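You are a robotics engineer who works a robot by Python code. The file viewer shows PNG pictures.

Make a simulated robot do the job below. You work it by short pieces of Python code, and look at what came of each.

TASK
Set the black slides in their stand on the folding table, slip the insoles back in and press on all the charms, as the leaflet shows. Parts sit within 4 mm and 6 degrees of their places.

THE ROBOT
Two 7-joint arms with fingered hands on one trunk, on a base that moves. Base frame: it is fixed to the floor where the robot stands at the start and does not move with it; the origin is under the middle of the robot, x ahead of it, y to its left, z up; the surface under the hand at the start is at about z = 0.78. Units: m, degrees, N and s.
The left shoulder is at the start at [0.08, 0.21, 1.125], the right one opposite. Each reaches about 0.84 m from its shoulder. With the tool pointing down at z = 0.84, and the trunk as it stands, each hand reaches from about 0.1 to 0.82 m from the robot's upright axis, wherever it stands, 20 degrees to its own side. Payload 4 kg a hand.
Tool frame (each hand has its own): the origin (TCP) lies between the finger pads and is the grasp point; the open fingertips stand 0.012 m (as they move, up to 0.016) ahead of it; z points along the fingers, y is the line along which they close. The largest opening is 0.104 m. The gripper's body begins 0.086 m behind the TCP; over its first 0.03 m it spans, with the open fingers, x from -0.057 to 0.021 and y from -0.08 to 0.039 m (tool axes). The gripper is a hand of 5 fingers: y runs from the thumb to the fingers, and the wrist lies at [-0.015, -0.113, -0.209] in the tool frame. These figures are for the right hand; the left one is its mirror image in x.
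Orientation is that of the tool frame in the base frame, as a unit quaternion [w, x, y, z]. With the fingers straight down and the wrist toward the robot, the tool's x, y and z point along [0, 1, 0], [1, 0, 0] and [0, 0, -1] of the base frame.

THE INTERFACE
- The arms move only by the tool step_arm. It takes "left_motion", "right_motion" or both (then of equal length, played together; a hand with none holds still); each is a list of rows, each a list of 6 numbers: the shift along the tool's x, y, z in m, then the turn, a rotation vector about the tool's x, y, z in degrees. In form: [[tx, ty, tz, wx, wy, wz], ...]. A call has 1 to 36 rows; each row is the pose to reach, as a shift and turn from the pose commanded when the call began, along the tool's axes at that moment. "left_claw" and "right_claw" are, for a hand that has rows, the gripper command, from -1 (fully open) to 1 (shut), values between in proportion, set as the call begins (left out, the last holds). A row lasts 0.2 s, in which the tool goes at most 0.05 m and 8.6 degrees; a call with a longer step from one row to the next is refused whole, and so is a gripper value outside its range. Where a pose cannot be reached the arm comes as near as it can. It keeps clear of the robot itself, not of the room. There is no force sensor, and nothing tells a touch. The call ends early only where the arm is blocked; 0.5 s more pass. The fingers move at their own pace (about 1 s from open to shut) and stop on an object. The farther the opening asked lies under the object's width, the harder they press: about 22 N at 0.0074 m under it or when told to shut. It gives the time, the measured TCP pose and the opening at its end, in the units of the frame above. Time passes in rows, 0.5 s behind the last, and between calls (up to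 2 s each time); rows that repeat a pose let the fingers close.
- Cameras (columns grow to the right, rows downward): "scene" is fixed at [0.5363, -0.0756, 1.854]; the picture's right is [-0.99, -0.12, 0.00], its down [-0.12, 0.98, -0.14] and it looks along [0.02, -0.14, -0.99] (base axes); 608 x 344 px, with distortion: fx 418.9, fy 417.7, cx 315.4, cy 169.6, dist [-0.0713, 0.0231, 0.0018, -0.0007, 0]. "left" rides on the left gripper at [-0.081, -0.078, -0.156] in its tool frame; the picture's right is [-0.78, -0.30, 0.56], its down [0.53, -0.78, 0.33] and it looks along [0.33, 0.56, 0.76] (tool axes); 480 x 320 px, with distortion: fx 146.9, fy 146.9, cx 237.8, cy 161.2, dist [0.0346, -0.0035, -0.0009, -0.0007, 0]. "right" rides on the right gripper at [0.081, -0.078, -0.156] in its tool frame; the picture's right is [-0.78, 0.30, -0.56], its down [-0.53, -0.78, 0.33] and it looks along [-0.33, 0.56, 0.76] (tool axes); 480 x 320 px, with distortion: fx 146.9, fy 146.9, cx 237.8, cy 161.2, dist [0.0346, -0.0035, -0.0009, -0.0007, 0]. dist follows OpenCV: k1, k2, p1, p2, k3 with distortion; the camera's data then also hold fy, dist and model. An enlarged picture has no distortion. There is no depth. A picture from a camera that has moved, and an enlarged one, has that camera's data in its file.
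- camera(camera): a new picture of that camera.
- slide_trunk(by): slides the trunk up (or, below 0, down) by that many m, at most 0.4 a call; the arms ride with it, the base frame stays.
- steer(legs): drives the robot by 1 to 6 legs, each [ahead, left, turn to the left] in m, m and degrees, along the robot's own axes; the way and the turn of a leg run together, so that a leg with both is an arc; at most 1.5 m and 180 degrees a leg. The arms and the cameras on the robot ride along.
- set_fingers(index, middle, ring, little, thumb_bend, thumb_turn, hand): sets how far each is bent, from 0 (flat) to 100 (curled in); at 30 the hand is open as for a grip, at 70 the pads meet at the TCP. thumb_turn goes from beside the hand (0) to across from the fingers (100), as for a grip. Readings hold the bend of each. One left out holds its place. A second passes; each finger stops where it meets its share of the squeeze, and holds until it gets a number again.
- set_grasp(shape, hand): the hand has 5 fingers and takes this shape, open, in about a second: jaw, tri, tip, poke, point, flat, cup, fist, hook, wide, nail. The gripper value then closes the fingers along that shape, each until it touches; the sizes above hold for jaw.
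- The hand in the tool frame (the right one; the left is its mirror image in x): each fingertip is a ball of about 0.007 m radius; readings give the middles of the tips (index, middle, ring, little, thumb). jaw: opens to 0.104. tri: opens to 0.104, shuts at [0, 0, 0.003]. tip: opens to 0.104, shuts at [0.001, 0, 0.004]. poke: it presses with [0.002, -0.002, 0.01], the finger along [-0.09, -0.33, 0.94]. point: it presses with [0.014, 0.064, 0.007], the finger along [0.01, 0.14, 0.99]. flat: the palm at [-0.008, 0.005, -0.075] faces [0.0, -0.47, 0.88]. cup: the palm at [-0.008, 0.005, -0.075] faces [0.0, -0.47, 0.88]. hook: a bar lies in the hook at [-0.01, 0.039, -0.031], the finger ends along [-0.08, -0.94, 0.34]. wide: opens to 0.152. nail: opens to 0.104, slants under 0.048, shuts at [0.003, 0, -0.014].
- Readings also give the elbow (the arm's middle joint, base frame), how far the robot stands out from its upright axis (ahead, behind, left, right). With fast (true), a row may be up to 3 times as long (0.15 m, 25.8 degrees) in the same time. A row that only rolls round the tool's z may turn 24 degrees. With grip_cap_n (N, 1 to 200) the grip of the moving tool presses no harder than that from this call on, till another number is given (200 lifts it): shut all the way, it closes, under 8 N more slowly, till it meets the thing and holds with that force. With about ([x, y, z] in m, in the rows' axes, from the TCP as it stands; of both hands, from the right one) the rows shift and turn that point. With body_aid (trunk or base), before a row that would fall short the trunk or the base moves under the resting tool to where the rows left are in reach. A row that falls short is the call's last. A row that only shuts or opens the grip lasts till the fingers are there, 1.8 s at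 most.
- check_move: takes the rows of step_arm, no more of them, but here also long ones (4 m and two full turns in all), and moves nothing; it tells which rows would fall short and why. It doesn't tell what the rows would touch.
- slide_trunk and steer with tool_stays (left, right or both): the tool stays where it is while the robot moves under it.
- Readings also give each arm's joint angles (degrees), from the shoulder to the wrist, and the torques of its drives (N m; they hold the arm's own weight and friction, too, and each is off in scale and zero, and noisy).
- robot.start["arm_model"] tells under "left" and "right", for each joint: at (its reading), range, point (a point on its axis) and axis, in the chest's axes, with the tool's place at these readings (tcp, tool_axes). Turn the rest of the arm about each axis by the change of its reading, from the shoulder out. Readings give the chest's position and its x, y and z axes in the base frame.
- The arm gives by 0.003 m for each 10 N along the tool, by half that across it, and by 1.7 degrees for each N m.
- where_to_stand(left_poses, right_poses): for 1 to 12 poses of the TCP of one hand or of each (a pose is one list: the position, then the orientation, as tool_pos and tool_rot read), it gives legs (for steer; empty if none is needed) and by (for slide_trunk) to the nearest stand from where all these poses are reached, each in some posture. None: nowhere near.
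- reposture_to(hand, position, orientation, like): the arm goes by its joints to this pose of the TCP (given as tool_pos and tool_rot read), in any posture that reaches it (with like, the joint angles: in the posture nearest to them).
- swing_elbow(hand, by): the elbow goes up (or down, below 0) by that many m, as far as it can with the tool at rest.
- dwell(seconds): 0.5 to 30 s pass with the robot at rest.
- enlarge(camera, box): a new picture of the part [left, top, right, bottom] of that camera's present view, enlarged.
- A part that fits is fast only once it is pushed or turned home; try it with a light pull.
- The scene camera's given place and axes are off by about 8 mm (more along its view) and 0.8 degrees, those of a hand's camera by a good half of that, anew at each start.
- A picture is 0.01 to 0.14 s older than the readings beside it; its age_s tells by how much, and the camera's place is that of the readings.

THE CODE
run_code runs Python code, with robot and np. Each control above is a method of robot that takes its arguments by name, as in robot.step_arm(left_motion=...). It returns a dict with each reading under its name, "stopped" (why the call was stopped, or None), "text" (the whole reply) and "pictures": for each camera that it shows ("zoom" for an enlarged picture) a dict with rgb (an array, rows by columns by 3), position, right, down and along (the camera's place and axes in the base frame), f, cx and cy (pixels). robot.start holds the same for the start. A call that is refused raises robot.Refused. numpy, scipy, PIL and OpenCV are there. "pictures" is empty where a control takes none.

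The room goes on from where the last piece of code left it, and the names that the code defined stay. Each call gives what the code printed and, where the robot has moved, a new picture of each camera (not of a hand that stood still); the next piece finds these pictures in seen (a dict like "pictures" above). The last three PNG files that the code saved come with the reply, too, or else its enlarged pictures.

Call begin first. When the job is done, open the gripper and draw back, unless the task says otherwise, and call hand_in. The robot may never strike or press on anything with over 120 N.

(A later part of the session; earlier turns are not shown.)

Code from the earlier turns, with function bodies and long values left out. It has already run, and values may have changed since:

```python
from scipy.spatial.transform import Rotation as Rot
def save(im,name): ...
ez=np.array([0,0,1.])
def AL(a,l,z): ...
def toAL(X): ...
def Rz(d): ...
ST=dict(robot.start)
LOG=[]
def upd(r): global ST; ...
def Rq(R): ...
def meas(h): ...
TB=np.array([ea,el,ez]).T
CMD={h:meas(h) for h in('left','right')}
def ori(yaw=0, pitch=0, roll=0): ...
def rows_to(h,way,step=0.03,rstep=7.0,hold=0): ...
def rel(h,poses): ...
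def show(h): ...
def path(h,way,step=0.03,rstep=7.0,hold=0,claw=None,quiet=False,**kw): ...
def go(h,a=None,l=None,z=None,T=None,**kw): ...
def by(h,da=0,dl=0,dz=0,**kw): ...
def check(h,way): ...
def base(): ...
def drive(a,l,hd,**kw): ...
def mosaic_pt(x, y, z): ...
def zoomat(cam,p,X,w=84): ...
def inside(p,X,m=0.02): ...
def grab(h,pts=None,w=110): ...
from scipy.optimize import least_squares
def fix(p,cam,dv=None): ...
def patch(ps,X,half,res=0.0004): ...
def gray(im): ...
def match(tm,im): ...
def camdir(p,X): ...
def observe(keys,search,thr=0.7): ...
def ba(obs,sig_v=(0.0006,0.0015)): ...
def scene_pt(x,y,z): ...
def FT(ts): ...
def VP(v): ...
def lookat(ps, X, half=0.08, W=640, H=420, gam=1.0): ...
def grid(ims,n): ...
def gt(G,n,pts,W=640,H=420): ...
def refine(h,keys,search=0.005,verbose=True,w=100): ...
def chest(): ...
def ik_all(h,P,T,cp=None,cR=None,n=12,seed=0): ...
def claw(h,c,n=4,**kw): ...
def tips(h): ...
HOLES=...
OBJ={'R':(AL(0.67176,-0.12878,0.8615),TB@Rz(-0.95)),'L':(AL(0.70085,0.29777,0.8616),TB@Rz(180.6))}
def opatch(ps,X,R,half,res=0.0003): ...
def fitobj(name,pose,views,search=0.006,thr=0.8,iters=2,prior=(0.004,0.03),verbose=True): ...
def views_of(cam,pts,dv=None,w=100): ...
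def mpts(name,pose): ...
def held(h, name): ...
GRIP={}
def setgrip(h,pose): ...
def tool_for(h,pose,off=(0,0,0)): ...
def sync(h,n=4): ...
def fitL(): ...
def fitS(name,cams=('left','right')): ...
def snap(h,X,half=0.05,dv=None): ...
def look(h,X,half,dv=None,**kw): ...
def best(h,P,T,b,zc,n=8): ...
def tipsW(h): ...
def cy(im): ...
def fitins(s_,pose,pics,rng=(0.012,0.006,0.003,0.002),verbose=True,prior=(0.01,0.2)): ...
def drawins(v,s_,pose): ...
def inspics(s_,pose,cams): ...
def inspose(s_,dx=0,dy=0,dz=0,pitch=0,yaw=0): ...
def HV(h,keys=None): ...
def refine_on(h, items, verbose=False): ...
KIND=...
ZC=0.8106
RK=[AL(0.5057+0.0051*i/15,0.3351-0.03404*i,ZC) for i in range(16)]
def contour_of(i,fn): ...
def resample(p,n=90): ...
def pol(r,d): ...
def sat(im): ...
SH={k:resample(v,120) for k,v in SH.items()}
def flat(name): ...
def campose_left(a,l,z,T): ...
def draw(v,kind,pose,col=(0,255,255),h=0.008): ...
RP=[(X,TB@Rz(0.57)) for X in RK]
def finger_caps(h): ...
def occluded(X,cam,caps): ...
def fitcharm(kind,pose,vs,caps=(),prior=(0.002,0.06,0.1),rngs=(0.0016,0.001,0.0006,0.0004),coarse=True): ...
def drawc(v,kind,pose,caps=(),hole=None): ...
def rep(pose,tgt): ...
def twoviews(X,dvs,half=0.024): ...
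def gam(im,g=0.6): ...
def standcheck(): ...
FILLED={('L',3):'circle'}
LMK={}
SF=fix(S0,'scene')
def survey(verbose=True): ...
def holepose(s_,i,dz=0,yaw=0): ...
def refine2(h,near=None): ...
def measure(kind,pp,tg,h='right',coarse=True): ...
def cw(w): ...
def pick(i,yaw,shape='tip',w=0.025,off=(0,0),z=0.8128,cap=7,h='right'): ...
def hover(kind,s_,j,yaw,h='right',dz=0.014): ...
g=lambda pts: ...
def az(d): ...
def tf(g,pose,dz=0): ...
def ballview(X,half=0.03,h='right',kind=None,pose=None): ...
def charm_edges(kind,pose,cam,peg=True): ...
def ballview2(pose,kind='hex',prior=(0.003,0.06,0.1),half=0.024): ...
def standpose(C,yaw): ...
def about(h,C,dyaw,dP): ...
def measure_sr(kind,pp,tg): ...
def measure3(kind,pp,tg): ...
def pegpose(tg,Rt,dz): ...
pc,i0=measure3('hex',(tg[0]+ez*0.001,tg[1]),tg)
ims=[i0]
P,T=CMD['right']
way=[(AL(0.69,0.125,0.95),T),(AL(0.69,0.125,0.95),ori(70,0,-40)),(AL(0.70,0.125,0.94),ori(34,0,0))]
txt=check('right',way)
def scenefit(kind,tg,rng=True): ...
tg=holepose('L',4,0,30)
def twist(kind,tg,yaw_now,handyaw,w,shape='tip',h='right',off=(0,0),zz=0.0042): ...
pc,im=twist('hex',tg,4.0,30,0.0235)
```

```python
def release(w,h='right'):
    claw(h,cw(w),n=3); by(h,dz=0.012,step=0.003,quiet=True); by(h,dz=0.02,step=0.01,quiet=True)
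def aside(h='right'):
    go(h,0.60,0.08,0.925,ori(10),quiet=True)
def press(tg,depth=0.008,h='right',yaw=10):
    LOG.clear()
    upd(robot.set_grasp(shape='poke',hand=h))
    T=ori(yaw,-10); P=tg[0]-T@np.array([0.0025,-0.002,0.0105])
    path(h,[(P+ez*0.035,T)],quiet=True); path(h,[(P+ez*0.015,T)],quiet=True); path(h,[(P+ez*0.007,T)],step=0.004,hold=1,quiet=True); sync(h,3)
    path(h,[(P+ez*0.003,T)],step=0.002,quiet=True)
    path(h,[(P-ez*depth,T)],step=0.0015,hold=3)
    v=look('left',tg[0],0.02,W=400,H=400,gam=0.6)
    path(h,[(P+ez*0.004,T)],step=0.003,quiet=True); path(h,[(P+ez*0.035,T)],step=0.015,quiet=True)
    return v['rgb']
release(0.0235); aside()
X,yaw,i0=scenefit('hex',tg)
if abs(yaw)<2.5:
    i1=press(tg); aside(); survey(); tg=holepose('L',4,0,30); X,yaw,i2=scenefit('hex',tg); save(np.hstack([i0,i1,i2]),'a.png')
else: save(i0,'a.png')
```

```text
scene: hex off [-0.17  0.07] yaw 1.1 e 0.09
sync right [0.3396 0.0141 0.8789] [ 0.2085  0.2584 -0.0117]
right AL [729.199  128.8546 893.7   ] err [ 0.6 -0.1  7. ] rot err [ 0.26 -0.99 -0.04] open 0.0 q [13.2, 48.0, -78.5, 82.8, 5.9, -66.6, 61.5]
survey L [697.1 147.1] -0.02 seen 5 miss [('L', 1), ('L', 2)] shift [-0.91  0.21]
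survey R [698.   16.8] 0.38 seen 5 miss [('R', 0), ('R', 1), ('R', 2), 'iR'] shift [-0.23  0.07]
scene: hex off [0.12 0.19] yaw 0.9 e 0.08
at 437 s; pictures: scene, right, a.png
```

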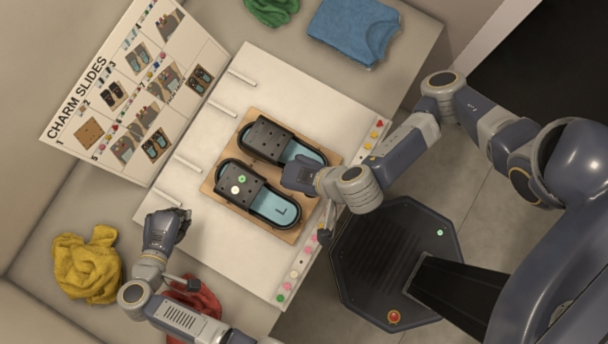

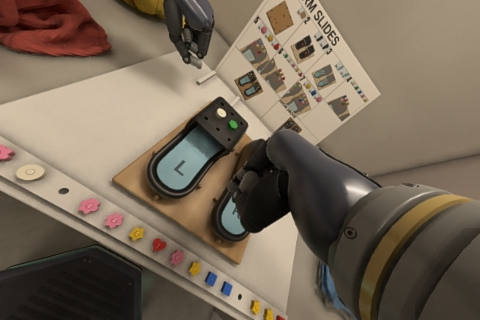

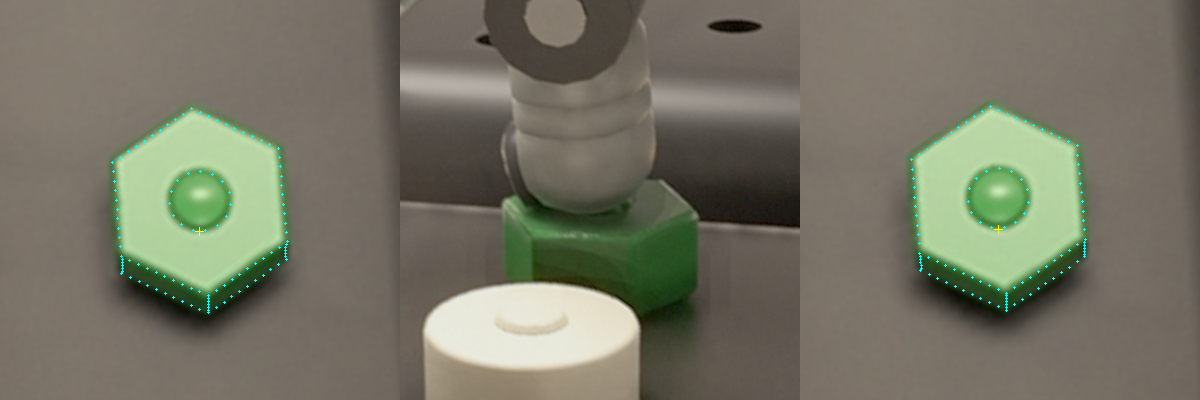

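```python
def pulltest(kind,tg,handyaw,w,shape='tip',h='right',off=(0,0),zz=0.0045,lift=0.0045):
    T=ori(handyaw,-2); X=tg[0]+T@np.array([off[0],off[1],0])
    LOG.clear(); upd(robot.set_grasp(shape=shape,hand=h))
    path(h,[(X+ez*0.045,T)],claw=cw(w),quiet=True); path(h,[(X+ez*0.03,T)],quiet=True); path(h,[(X+ez*0.02,T)],step=0.005,quiet=True); sync(h,3)
    path(h,[(X+ez*zz,T)],step=0.003,hold=1)
    claw(h,1,n=7,grip_cap_n=3)
    v1=look('left',tg[0]-ez*0.005,0.035,W=560,H=400,gam=0.6)
    by(h,dz=lift,step=0.0015,quiet=True)
    v2=look('left',tg[0]-ez*0.005,0.035,W=560,H=400,gam=0.6)
    by(h,dz=-lift+0.0005,step=0.0015,quiet=True); release(w,h)
    return np.hstack([v1['rgb'],v2['rgb']])
im=pulltest('hex',tg,30,0.0235); aside(); survey(); tg=holepose('L',4,0,30); X,yaw,i2=scenefit('hex',tg); save(np.hstack([im,i2]),'a.png')
```

```text
sync right [-0.3858  0.3631 -0.3   ] [-0.1835 -0.2019  0.0104]
right AL [726.5475 131.1911 890.    ] err [-0.5 -0.4  1.5] rot err [-0.09 -0.26 -0.02] open 0.0239 q [15.9, 53.1, -76.9, 78.2, 31.4, -58.6, 31.9]
survey L [698.7 145.9] -0.05 seen 5 miss [('L', 1), ('L', 2)] shift [ 1.66 -1.22]
survey R [698.   16.8] 0.38 seen 5 miss [('R', 0), ('R', 1), ('R', 2), 'iR'] shift [0.01 0.02]
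scene: hex off [0.08 0.13] yaw 0.9 e 0.1
at 453 s; pictures: scene, right, a.png
```

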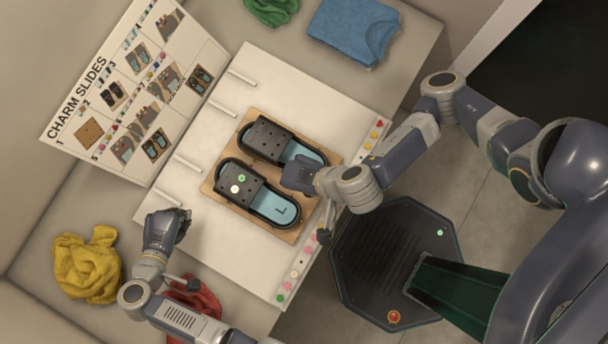

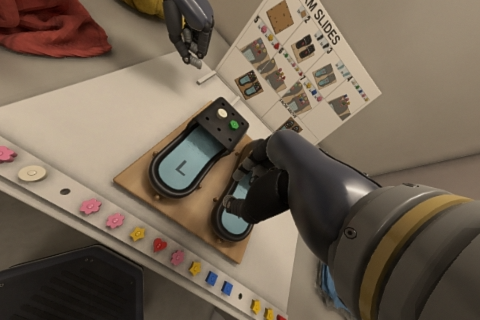

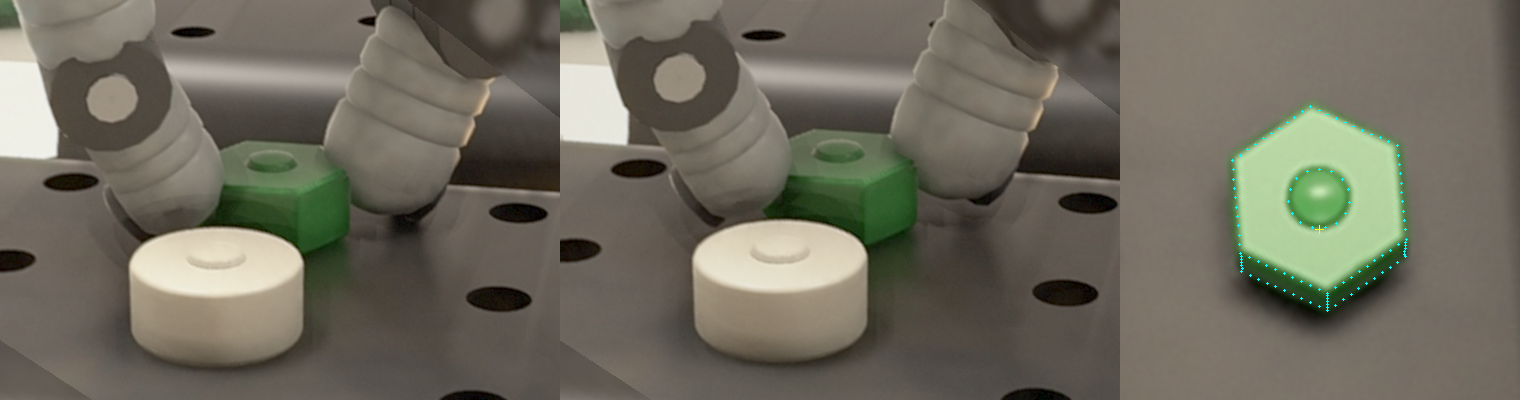

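```python
zs=[SF]+[fix(zoomat('scene',SF,AL(a,l,z),101),'scene') for a,l,z in((0.728,0.146,0.8755),(0.728,0.017,0.8755))]
STM={}
for s_ in 'LR':
    for j in (0,1,2):
        X=OBJ[s_][0]+OBJ[s_][1]@HOLES[j]; STM[s_,j]=X
save(grid([opatch(zs,STM[k],OBJ[k[0]][1],0.0065,0.00005) for k in STM],6),'b.png')
def pick(i,yaw,shape='tip',w=0.025,off=(0,0),z=0.8137,cap=2.2,h='right',pitch=-3,holdtest=0,push=0.0028):
    kind=KIND[i]; T=ori(yaw+0.57,pitch); o3=np.array([off[0],off[1],0]); P=RK[i]+T@(o3-[0,0,0.0035]); P[2]=0
    if toAL(CMD[h][0])[2]<0.915: go(h,z=0.92,quiet=True)
    LOG.clear()
    upd(robot.set_grasp(shape=shape,hand=h))
    path(h,[(P+ez*0.92,T)],claw=cw(w),quiet=True); path(h,[(P+ez*0.86,T)],quiet=True); path(h,[(P+ez*0.83,T)],step=0.015,quiet=True); sync(h,3)
    path(h,[(P+ez*0.822,T)],step=0.005,hold=1,quiet=True)
    survey(False)
    v=look(h,RK[i]-ez*0.002,0.024,W=480,H=400); caps=finger_caps(h)
    pc,e=fitcharm(kind,RP[i],[v],caps,prior=(0.002,0.005,0.03))
    o=v['position']; X=o+(pc[0]-o)*(ZC-o[2])/(pc[0][2]-o[2])
    Pm,Tm=meas(h); d=X+T@(o3-[0,0,0.0035])-Pm; d[2]=0
    print('pick corr',np.round(toAL(d)*1000,2),'e',round(e,2),'open',ST[h+'_opening'],toAL(ST[h+'_elbow']))
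    i0=gam(drawc(v,kind,pc,caps))
    if np.linalg.norm(d)>0.003: save(i0,'a.png'); raise RuntimeError('pick correction too big')
    P=P+0.7*d
    path(h,[(P+ez*z,T)],step=0.003,hold=1)
    claw(h,1,n=9,grip_cap_n=cap); print('closed',ST[h+'_opening'],np.round(tips(h)[[0,1,4] if shape=='tri' else [0,4]]*1000,1).tolist())
    by(h,dz=-push,step=0.001,hold=1)
    Pm,Tm=meas(h); zc=Pm[2]
    setgrip(h,(RP[i][0]+ez*(CMD[h][0][2]-zc),RP[i][1]))
    ims=[i0]
    def inhand():
        pp=(lambda P,T,g:(P+T@g[0],T@g[1]))(*meas(h),GRIP[h]); v=look(h,pp[0]-ez*0.002,0.024,W=480,H=400); caps=finger_caps(h)
        pc,e=fitcharm(kind,pp,[v],caps,prior=(0.001,0.06,0.1)); print('in hand',ST[h+'_opening'],'e %.2f'%e,end=' '); rep(pc,pp); ims.append(gam(drawc(v,kind,pc,caps)))
        return pc,pp
    go(h,z=zc+0.003,step=0.0015,quiet=True); inhand()
    if holdtest: upd(robot.dwell(seconds=holdtest)); inhand()
    return np.hstack(ims)
im=pick(10,0,w=0.020,holdtest=8); save(im,'a.png')
```

```text
sync right [-0.1714 -0.5919 -0.4   ] [-0.0562 -0.0194 -0.0194]
pick corr [1.25 0.57 0.  ] e 0.04 open 0.0175 [ 0.326  -0.3176  1.0349]
right AL [509.8034  -4.8158 812.7   ] err [ 0.   0.1 -1. ] rot err [ 0.04 -0.05  0.09] open 0.0175 q [66.6, 41.5, -139.0, 116.0, -14.4, -76.0, 84.1]
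closed 0.0118 [[0.7, 11.6, 4.1], [-0.8, -15.5, 2.8]]
right AL [509.9469  -4.6444 812.7   ] err [0.2 0.3 1.8] rot err [ 0.11 -0.37 -0.01] open 0.0122 q [66.6, 41.5, -139.2, 115.9, -14.6, -75.8, 84.4]
in hand 0.0121 e 0.04 top off [ 2.05 -4.46 -3.55] peg off [ 2.66 -4.3 ] yaw,pitch,roll [ 1.2 -2.9  0.6]
in hand 0.0121 e 0.04 top off [ 2.   -4.46 -2.95] peg off [ 2.33 -4.67] yaw,pitch,roll [ 3.8 -1.4 -1.3]
at 471 s; pictures: scene, right, b.png, a.png
```

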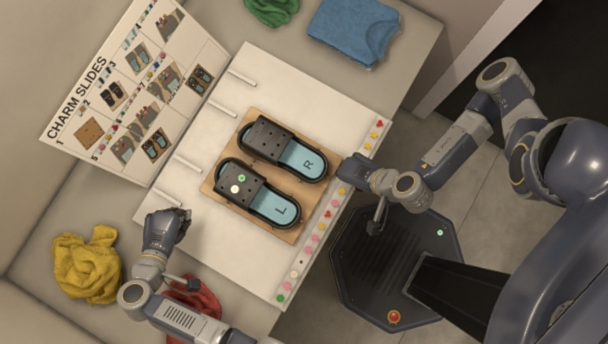

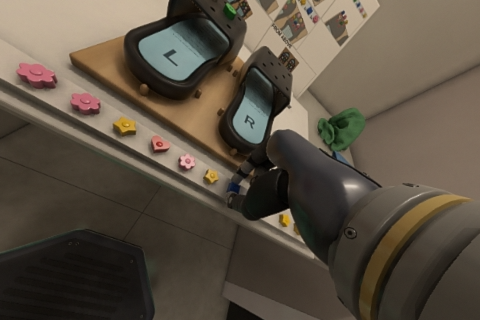

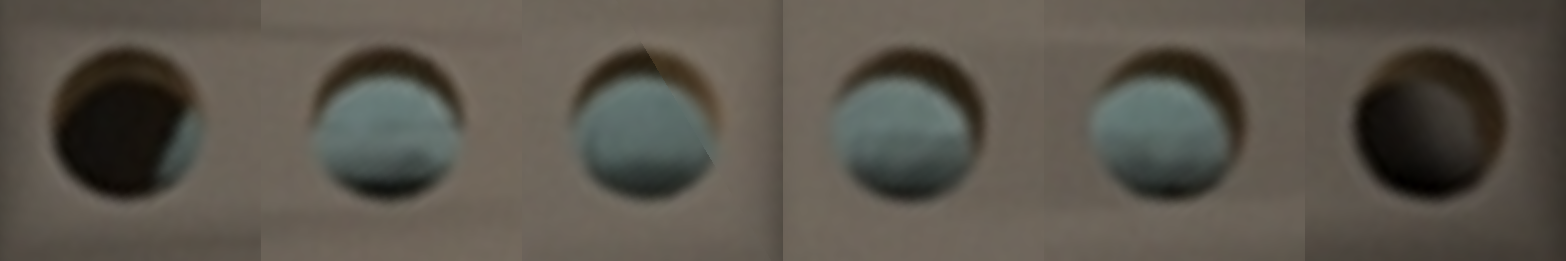

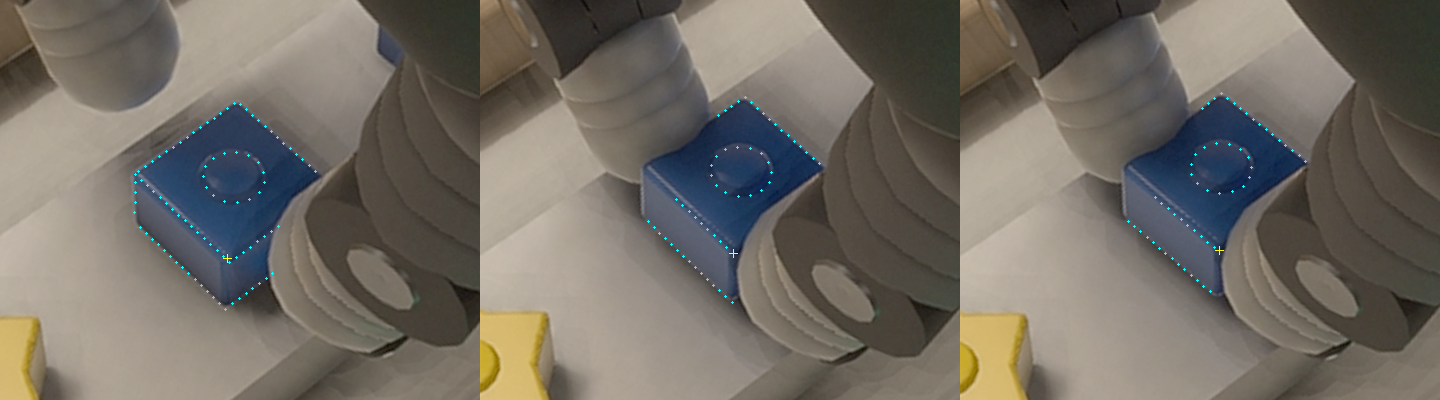

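```python
HOLES[:3,0]=0.0602
for s_ in 'LR':
    for j in (0,1,2):
        if not (s_=='L' and j==0): LMK[s_,j][0]=OBJ[s_][0]+OBJ[s_][1]@HOLES[j]
_ce_hex=charm_edges
def charm_edges(kind,pose,cam,peg=True):
    return _ce_hex(kind,pose,cam)
SH['square']=resample(pol(0.0069*2**.5,45+90*np.arange(4.)),120)
def holding(h='right',lo=0.005):
    tp=tips(h); gap=tp[0][1]-tp[4][1]-0.014
    if gap<lo: raise RuntimeError('charm lost? gap %.4f'%gap)
def carry(kind,s_,j,yaw,h='right',dz=0.012):
    tg=holepose(s_,j,0,yaw); P,T=CMD[h]; P1,T1=tool_for(h,tg,(0,0,0.03)); P0=P.copy(); P0[2]=0.905
    Pm=P0+(P1-P0)*0.35; Pm[2]=max(P1[2],0.915)
    by(h,dz=0.009,step=0.003,quiet=True); holding(h)
    Tm=T@Rot.from_rotvec(Rot.from_matrix(T.T@T1).as_rotvec()*0.35).as_matrix()
    path(h,[(P0,T),(Pm,Tm),(P1,T1)],step=0.025,rstep=6,quiet=True); holding(h)
    path(h,[tool_for(h,tg,(0,0,dz))],step=0.006,hold=1)
    pc,im=measure(kind,held(h,'c'),tg,h); setgrip(h,pc)
    return tg,pc,im
def align(kind,tg,pc,dz,h='right',keep=0.3):
    tilt=Rot.from_matrix(pc[1]@tg[1].T).as_rotvec(); tilt[2]=0
    if np.linalg.norm(tilt)>np.radians(12): raise RuntimeError('tilt')
    Rt=Rot.from_rotvec(tilt*keep).as_matrix()@tg[1]; now=(pc[0]-tg[0])[2]
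    path(h,[tool_for(h,pegpose(tg,Rt,max(dz,now-0.001))),tool_for(h,pegpose(tg,Rt,dz))],step=0.002,rstep=3,hold=1,quiet=True)
    pc,im=measure(kind,held(h,'c'),tg,h); setgrip(h,pc); return pc,im
tg,pc,i1=carry('square','L',0,0)
pc,i2=align('square',tg,pc,0.008)
save(np.vstack([i1,i2]),'a.png')
```

```text
right AL [758.8472 174.0231 897.4   ] err [-0.8 -0.3 -0.7] rot err [-0.05  0.01  0.3 ] open 0.0122 q [-6.2, 56.1, -66.0, 62.7, 13.5, -73.3, 65.1]
[lm 6 2 e 0.10] top off [-0.34  1.27 11.83] peg off [-0.33  1.45] yaw,pitch,roll [ 1.  -0.   0.9]
[lm 5 2 e 0.09] top off [-0.06 -0.84  8.11] peg off [-0.02 -0.75] yaw,pitch,roll [ 0.6 -0.2  0.5]
at 478 s; pictures: scene, right, a.png
```

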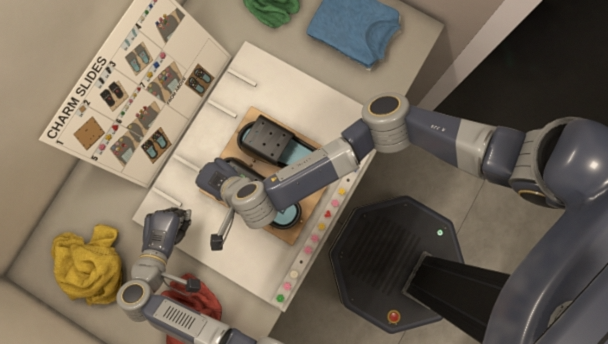

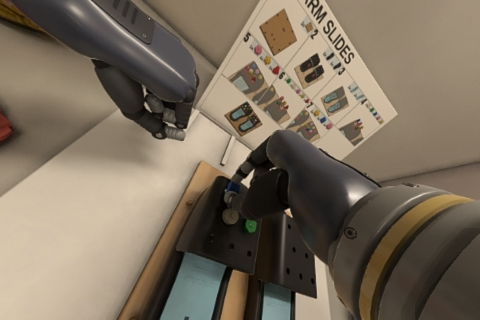

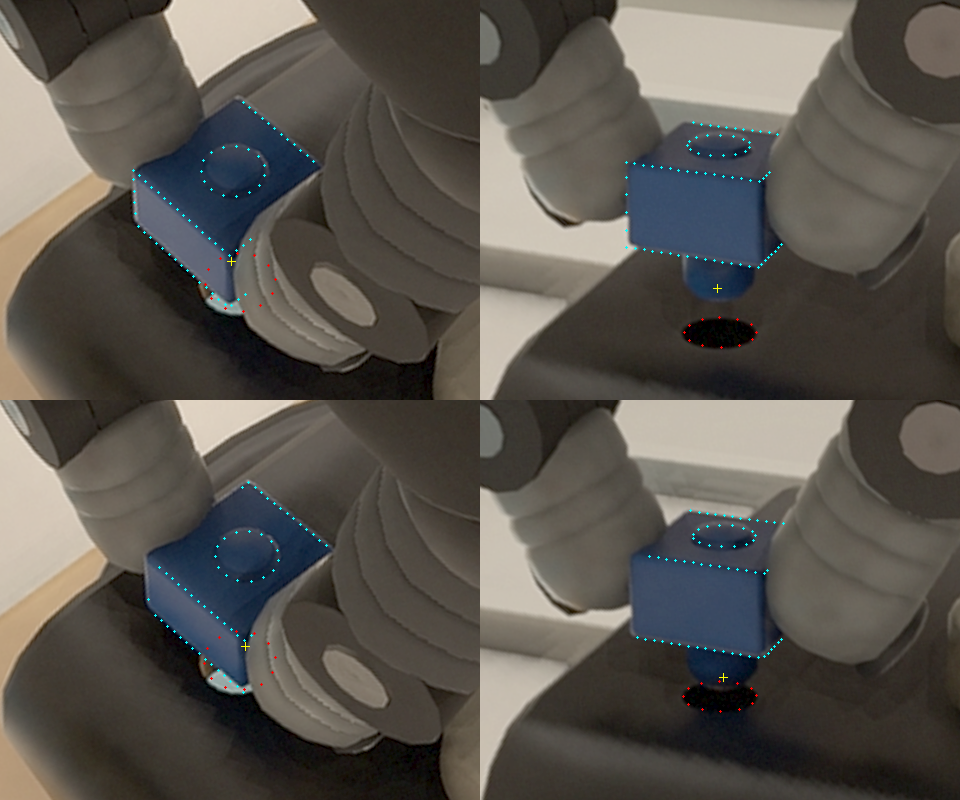

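```python
def insert(kind,tg,pc,dz=0.003,h='right',gain=0.7):
    d=toAL(tg[0]-ez*0.013-(pc[0]-pc[1][:,2]*0.013)); now=(pc[0]-tg[0])[2]
    P,T=CMD[h]; P1=P+AL(d[0],d[1],0)*gain
    path(h,[(P1-ez*0.0007,T),(P1-ez*(now-dz),T)],step=0.0012,hold=1)
    pc,im=measure(kind,held(h,'c'),tg,h); setgrip(h,pc); return pc,im
pc,i3=insert('square',tg,pc); save(i3,'a.png')
```

```text
right AL [760.2228 174.6212 888.7   ] err [ 0.3  1.1 -0.5] rot err [-0.11  0.17  0.18] open 0.0122 q [-7.2, 55.8, -66.0, 60.6, 12.8, -73.1, 65.9]
[lm 5 2 e 0.11] top off [ 0.34 -0.38  2.5 ] peg off [0.19 0.02] yaw,pitch,roll [-1.3  0.8  1.9]
at 479 s; pictures: scene, right, a.png
```

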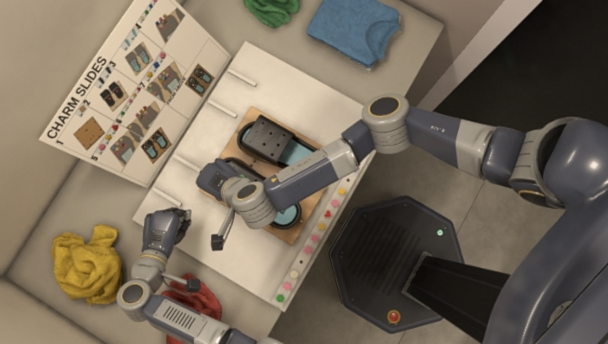

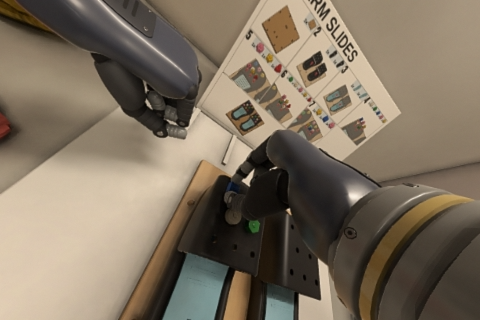

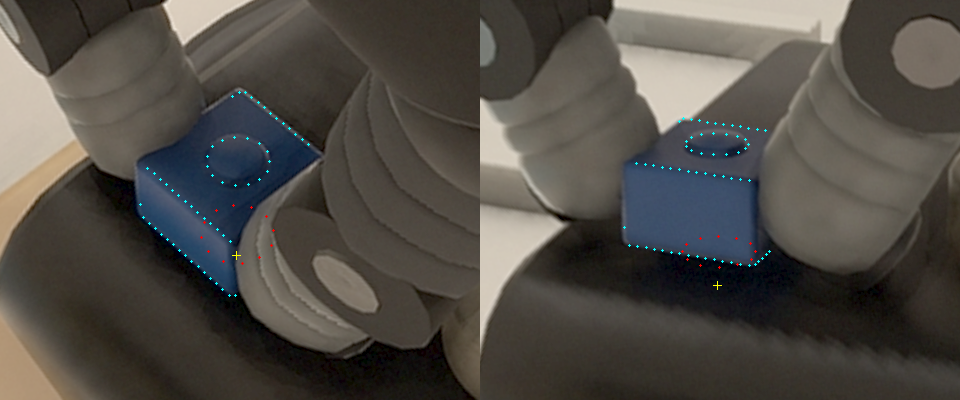

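```python
YAWS={}
def finish(kind,s_,j,yawoff,w,h='right',tol=3.0,rel_=True):
    tg=holepose(s_,j,0,yawoff); YAWS[s_,j]=yawoff
    if rel_: release(w,h)
    FILLED[s_,j]=kind
    pc,im=measure(kind,tg,tg,h); dz=(pc[0]-tg[0])[2]
    aside(h); survey(False); tg=holepose(s_,j,0,yawoff)
    X,yaw,i0=scenefit(kind,tg)
    if kind=='circle': yaw=0
    if abs(yaw)<tol and dz<0.002 and np.linalg.norm(X-tg[0])<0.0012:
        i1=press(tg,0.009,h); aside(h); survey(); tg=holepose(s_,j,0,yawoff); X,yaw,i2=scenefit(kind,tg); print('PRESSED',s_,j,kind)
        return np.hstack([im[:,480:],i0,i1,i2])[:,80:]
    print('NOT PRESSED'); return np.hstack([im,i0])
save(finish('square','L',0,0,0.0195),'a.png')
```

```text
[lm 7 2 e 0.09] top off [ 0.25 -0.05  0.46] peg off [0.08 0.11] yaw,pitch,roll [0.4 0.8 0.8]
scene: square off [0. 0.] yaw 0.0 e 0.08
sync right [0.3193 0.4831 0.0789] [-0.2145  0.0576 -0.1339]
right AL [760.183  172.2049 894.8   ] err [0.7 0.7 9.1] rot err [ 0.66 -0.7   0.16] open 0.0 q [1.2, 51.6, -70.8, 69.9, 7.9, -63.2, 60.8]
survey L [698.6 145.9] -0.02 seen 4 miss [('L', 1), ('L', 2)] shift [-0.08 -0.05]
survey R [698.   16.8] 0.37 seen 5 miss [('R', 0), ('R', 1), ('R', 2), 'iR'] shift [-0.01 -0.01]
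scene: square off [0. 0.] yaw 0.0 e 0.08
PRESSED L 0 square
at 498 s; pictures: scene, right, a.png
```

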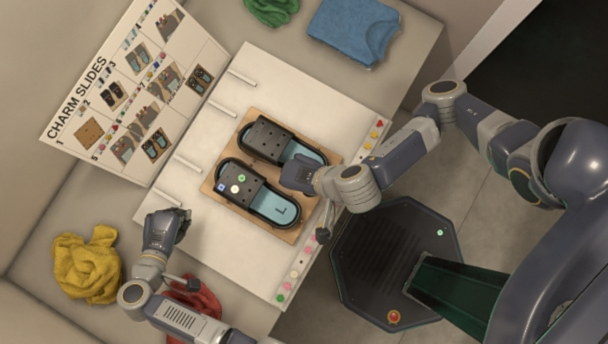

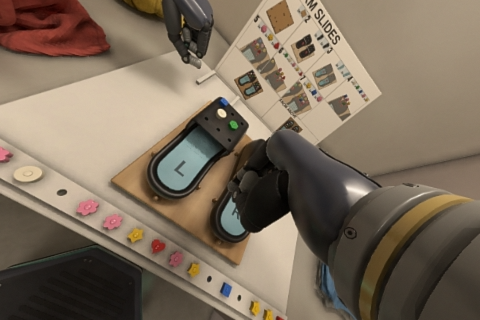

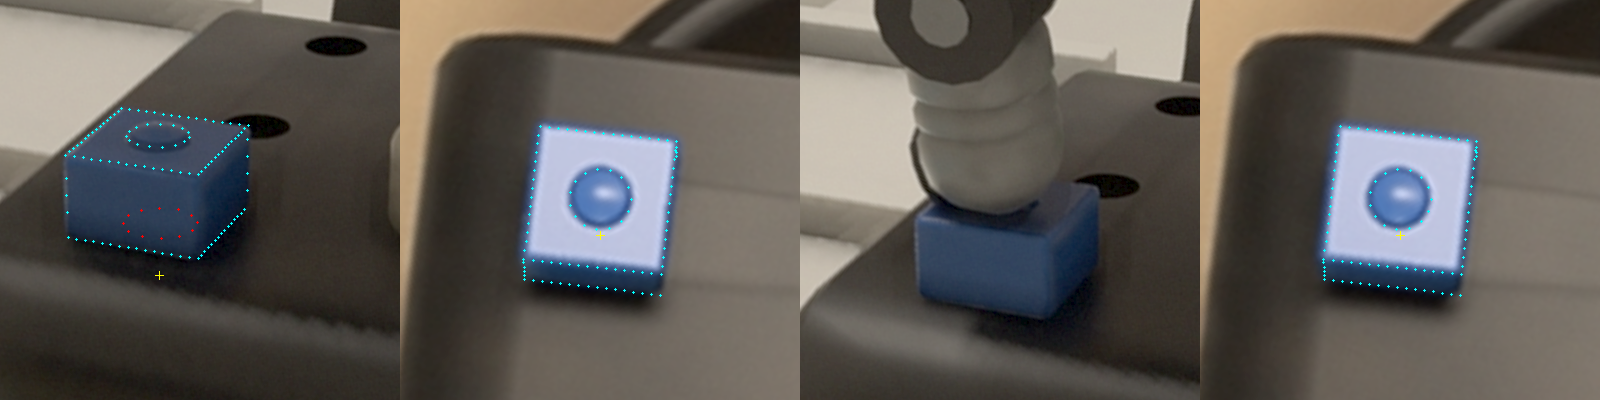

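```python
_ls=least_squares
def least_squares(f,x0,**kw):
    x0=np.where(np.abs(x0)<1e-7,0.0,x0); return _ls(f,x0,**kw)
scenefit('square',holepose('L',0))
i0=pick(8,0,w=0.0225,holdtest=6,pitch=-1.5)
save(i0,'b.png')
```

```text
scene: square off [0.05 0.25] yaw 0.2 e 0.06
sync right [-0.4353 -0.6728  0.1333] [0.538  0.0681 0.0408]
pick corr [-0.5  -0.92  0.  ] e 0.13 open 0.0243 [ 0.3506 -0.2518  0.9968]
right AL [508.2267  62.7603 813.    ] err [ 0.2  0.6 -0.7] rot err [-0.35 -0.06  0.08] open 0.0243 q [48.4, 30.5, -124.8, 109.6, -13.7, -85.1, 81.6]
closed 0.0135 [[-0.1, 13.3, 3.7], [-0.2, -15.4, 3.5]]
right AL [508.1071  63.0354 812.8   ] err [0.1 0.9 1.9] rot err [-0.22 -0.28  0.08] open 0.0136 q [48.5, 30.5, -124.8, 109.5, -13.7, -84.8, 81.7]
in hand 0.0132 e 0.09 top off [ 0.87 -3.77 -2.28] peg off [ 0.73 -2.86] yaw,pitch,roll [2.9 0.5 4.8]
in hand 0.0132 e 0.09 top off [ 1.64 -3.15 -5.55] peg off [ 1.41 -2.18] yaw,pitch,roll [2.4 1.  5.1]
at 514 s; pictures: scene, right, b.png
```

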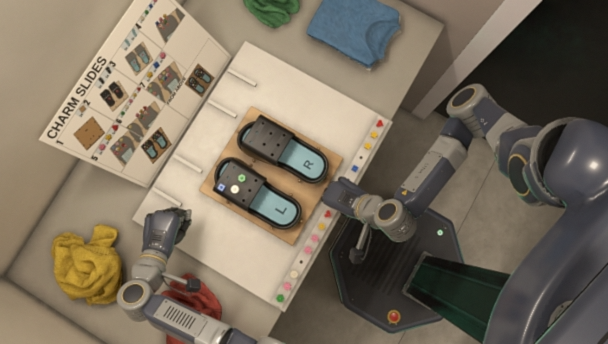

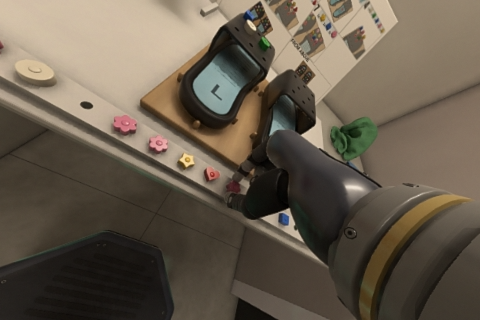

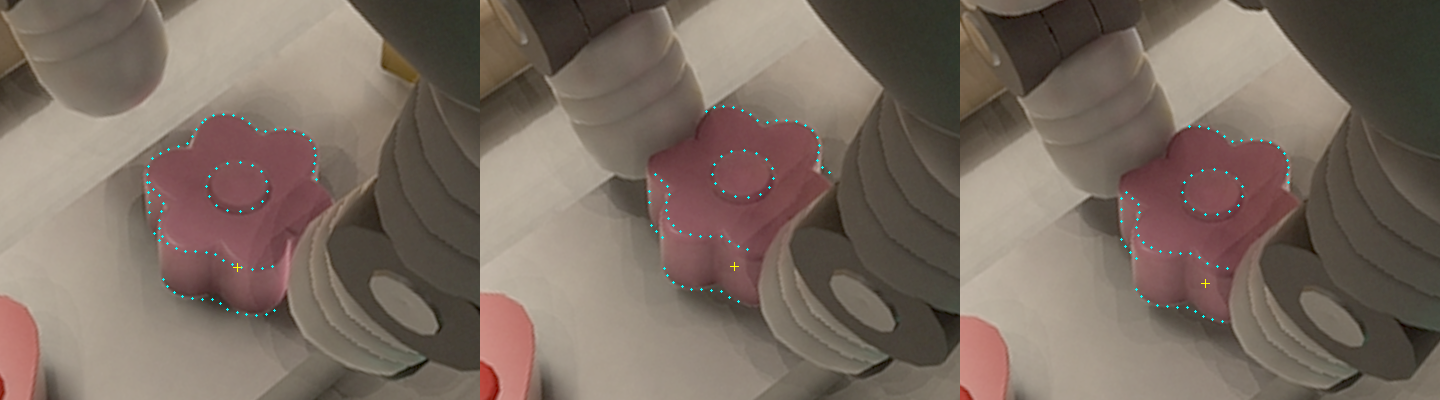

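```python
def pegoff(pc,tg): return np.linalg.norm(toAL(tg[0]-ez*0.013-(pc[0]-pc[1][:,2]*0.013))[:2])
def yawof(pc,tg): return Rot.from_matrix(tg[1].T@pc[1]).as_euler('ZYX',degrees=True)[0]
def place(kind,s_,j,yawoff,h='right',dz=0.003):
    tg,pc,i1=carry(kind,s_,j,yawoff,h); ims=[i1]
    try:
        for k in range(3):
            pc,i2=align(kind,tg,pc,0.008,h); holding(h)
            if pegoff(pc,tg)<0.001 and abs(yawof(pc,tg))<2.5: break
        else: ims.append(i2); raise RuntimeError('not aligned')
        ims.append(i2)
        pc,i3=insert(kind,tg,pc,dz,h); ims.append(i3)
    finally: save(np.vstack(ims),'a.png')
    return tg,pc
tg,pc=place('flower','L',1,30)
```

```text
right AL [759.6892 146.2558 898.7   ] err [0.9 1.2 0.5] rot err [-0.17 -0.22 -0.  ] open 0.0132 q [8.4, 55.0, -68.7, 69.0, 33.4, -58.8, 26.4]
[lm 7 4 e 0.13] top off [ 0.66  1.06 10.68] peg off [0.49 1.  ] yaw,pitch,roll [0.5 0.9 0.2]
[lm 7 4 e 0.16] top off [ 0.39 -0.87  8.75] peg off [ 0.39 -0.78] yaw,pitch,roll [-0.3 -0.2  0.4]
right AL [758.6645 146.3555 889.4   ] err [ 0.8  1.8 -0.4] rot err [-0.18 -0.17 -0.18] open 0.0132 q [9.1, 54.2, -70.2, 69.2, 32.2, -57.1, 28.0]
[lm 7 3 e 0.11] top off [ 0.23 -0.06  2.09] peg off [ 0.29 -0.06] yaw,pitch,roll [ 0.1 -0.2 -0.2]
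at 522 s; pictures: scene, right, a.png
```

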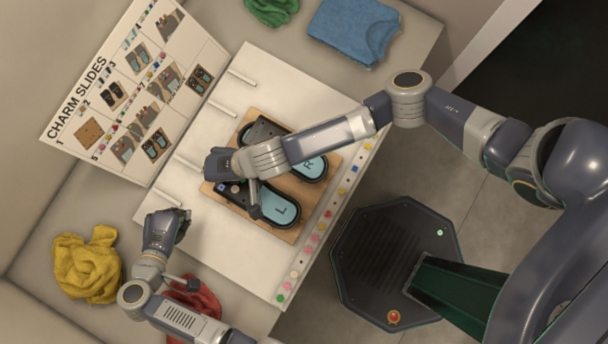

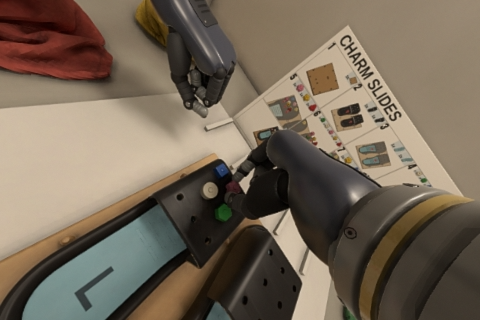

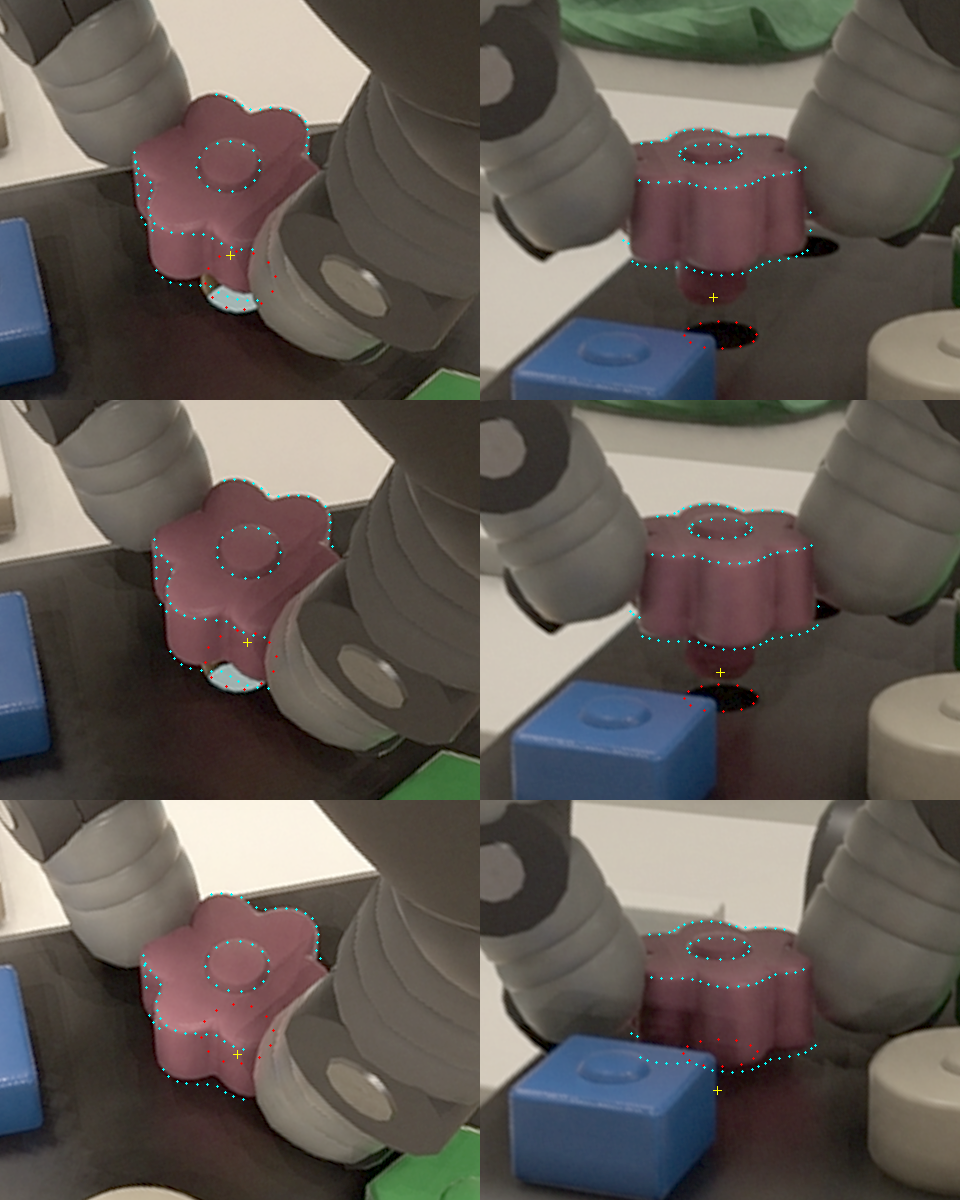

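```python
save(finish('flower','L',1,30,0.021),'a.png')
assert ('L',1) in FILLED
i0=pick(6,-18,shape='tri',w=0.018,off=(0,-0.0016),holdtest=6,pitch=-1.0)
save(i0,'b.png')
```

```text
[lm 9 5 e 0.10] top off [-0.82 -0.97 -0.07] peg off [-0.74 -1.11] yaw,pitch,roll [ 0.5  0.  -0.8]
scene: flower off [0.01 0.06] yaw 0.2 e 0.06
sync right [-0.6589  1.614  -0.1211] [-0.2883  0.0122  0.0223]
right AL [757.8711 142.412  894.7   ] err [ 0.4 -0.6  9. ] rot err [ 0.57 -0.64  0.09] open 0.0 q [7.2, 49.3, -71.8, 74.6, 7.6, -63.2, 58.0]
survey L [696.4 145.5] -0.02 seen 4 miss [('L', 2)] shift [-0.26  0.02]
survey R [697.9  16.8] 0.38 seen 5 miss [('R', 0), ('R', 1), ('R', 2), 'iR'] shift [-0.06  0.01]
scene: flower off [0.32 0.34] yaw 0.2 e 0.06
PRESSED L 1 flower
sync right [-1.2319 -0.6451 -0.4333] [ 0.0312  0.0082 -0.0903]
pick corr [-1.22  0.96  0.  ] e 0.11 open 0.0188 [ 0.2876 -0.1179  0.9497]
right AL [507.575  131.7199 813.1   ] err [ 2.3 -0.3 -0.6] rot err [ 0.02  0.13 -0.3 ] open 0.0188 q [-22.6, 7.9, -45.1, 94.4, -32.5, -95.5, 80.9]
closed 0.0114 [[7.6, 12.0, 4.0], [-7.6, 13.5, 3.9], [-0.4, -14.8, 2.7]]
right AL [508.5678 132.6968 814.4   ] err [3.3 0.7 3.5] rot err [-0.13 -0.2   0.11] open 0.0113 q [-22.5, 7.8, -45.1, 94.2, -32.8, -94.9, 80.7]
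in hand 0.0113 e 0.11 top off [-2.59 -0.89 -2.1 ] peg off [-1.41 -0.94] yaw,pitch,roll [ 2.1 -5.5 -0.5]
in hand 0.0113 e 0.10 top off [-2.52 -0.78 -1.98] peg off [-1.57 -0.93] yaw,pitch,roll [ 1.5 -4.4 -0.8]
at 557 s; pictures: scene, right, a.png, b.png
```

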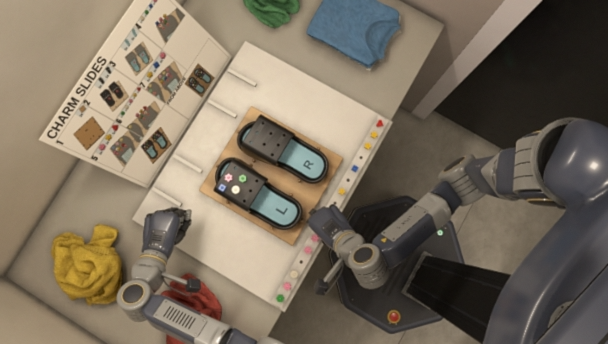

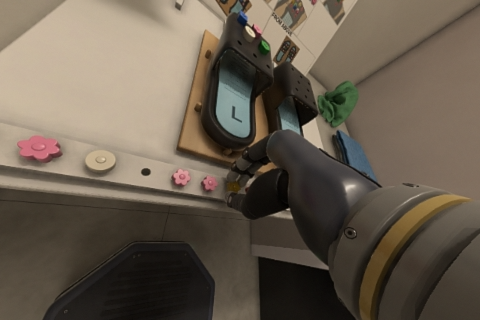

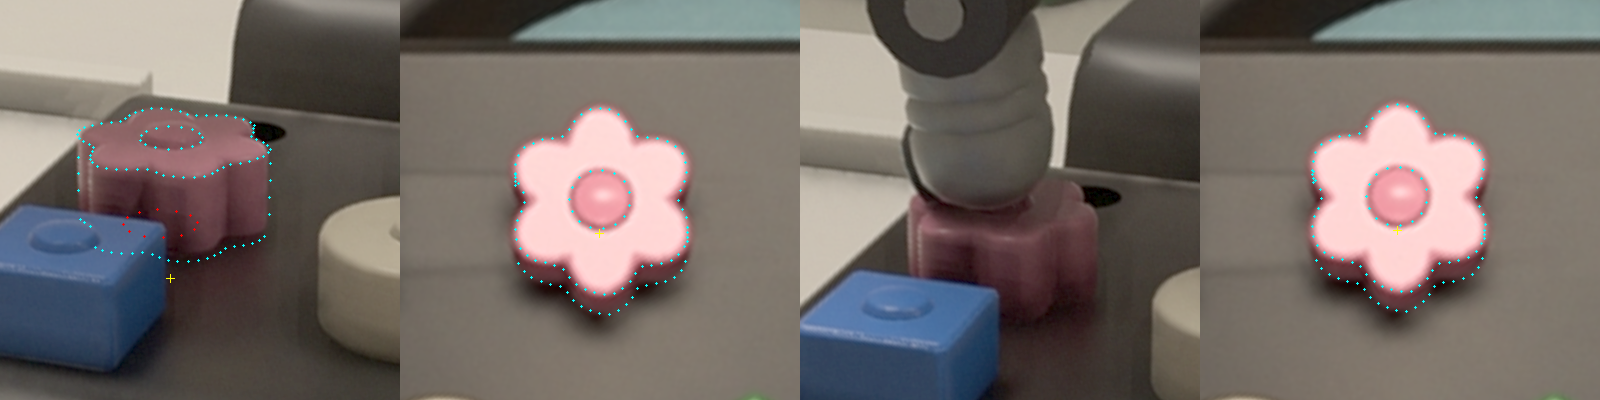

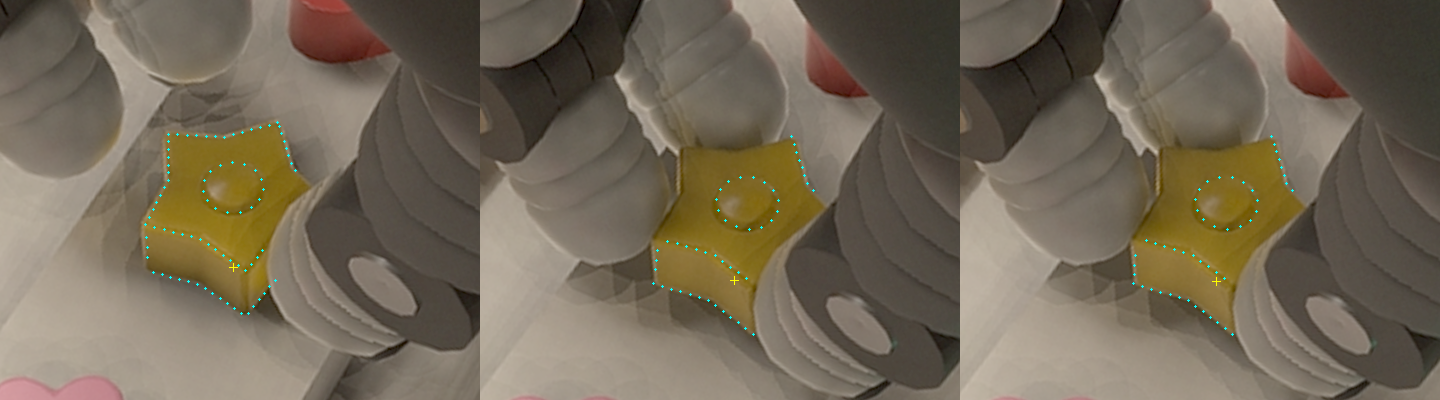

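```python
tg,pc=place('star','L',2,18)
```

```text
right AL [756.0057 117.6112 899.5   ] err [ 2.1 -0.1 -0.3] rot err [-0.15 -0.27 -0.15] open 0.0113 q [-10.8, 39.7, -32.0, 71.8, -5.0, -77.1, 41.9]
[lm 7 7 e 0.10] top off [-0.06 -0.04 12.52] peg off [-0.41  0.08] yaw,pitch,roll [-0.6  1.5  1. ]
[lm 8 7 e 0.14] top off [-0.5   1.05  8.68] peg off [-0.14  1.23] yaw,pitch,roll [ 1.  -1.9  0.3]
[lm 7 6 e 0.12] top off [0.27 0.51 7.51] peg off [-0.13  0.44] yaw,pitch,roll [-2.1  1.9  0.2]
right AL [756.1811 116.7061 888.8   ] err [ 1.6  0.3 -1.3] rot err [ 0.31 -0.22  0.06] open 0.0113 q [-11.1, 39.3, -32.2, 70.5, -5.8, -76.0, 42.5]
[lm 7 6 e 0.13] top off [-0.46  0.03  3.33] peg off [-1.34 -0.57] yaw,pitch,roll [-3.4  4.8 -1.7]
at 565 s; pictures: scene, right, a.png
```

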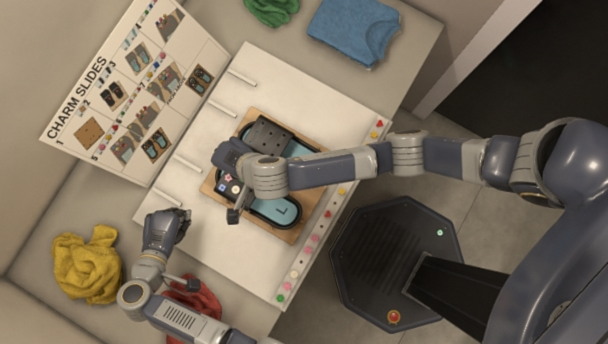

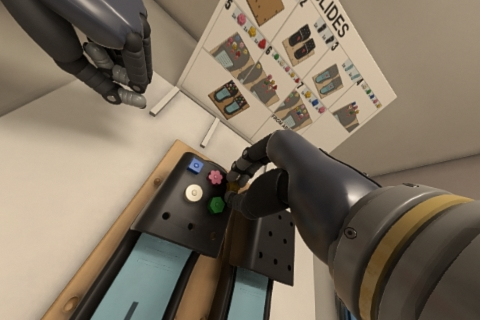

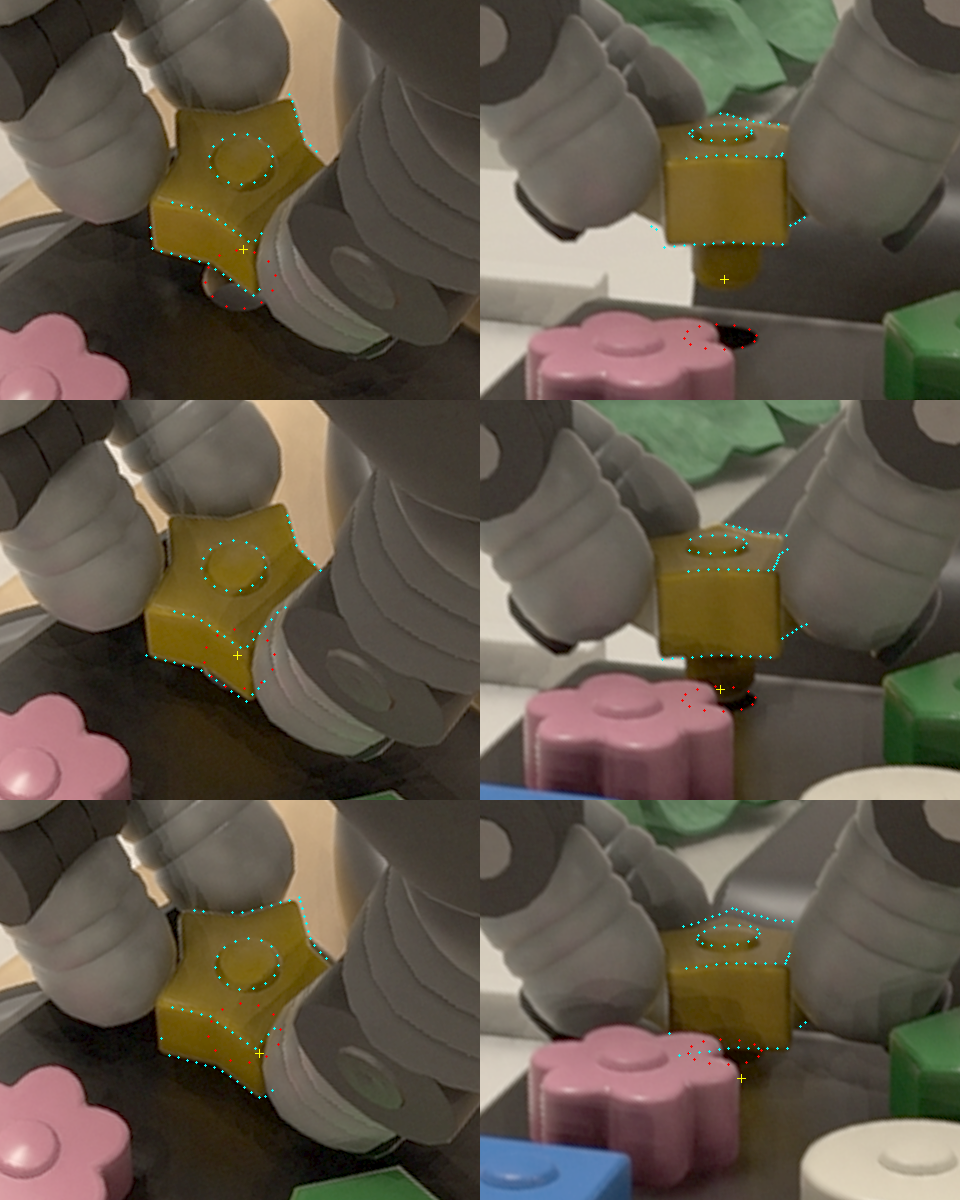

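```python
by('right',dz=-0.001,step=0.001,quiet=True)
save(finish('star','L',2,18,0.0175),'a.png')
```

```text
[lm 8 6 e 0.09] top off [ 0.31 -0.28 -0.01] peg off [ 0.43 -0.71] yaw,pitch,roll [ 1.4  0.2 -2.1]
scene: star off [ 0.3  -0.17] yaw 1.9 e 0.05
sync right [1.4282 0.6396 0.1789] [ 0.0954 -0.0603  0.218 ]
right AL [757.2099 115.8449 895.4   ] err [0.  0.9 9.7] rot err [ 0.43 -0.69 -0.18] open 0.0 q [-4.9, 31.8, -35.0, 78.2, -6.5, -63.1, 33.7]
survey L [696.6 145.5] -0.02 seen 4 miss [] shift [ 0.13 -0.02]
survey R [697.9  16.8] 0.37 seen 5 miss [('R', 0), ('R', 1), ('R', 2), 'iR'] shift [0.02 0.  ]
scene: star off [0.01 0.18] yaw 1.9 e 0.06
PRESSED L 2 star
at 583 s; pictures: scene, right, a.png
```

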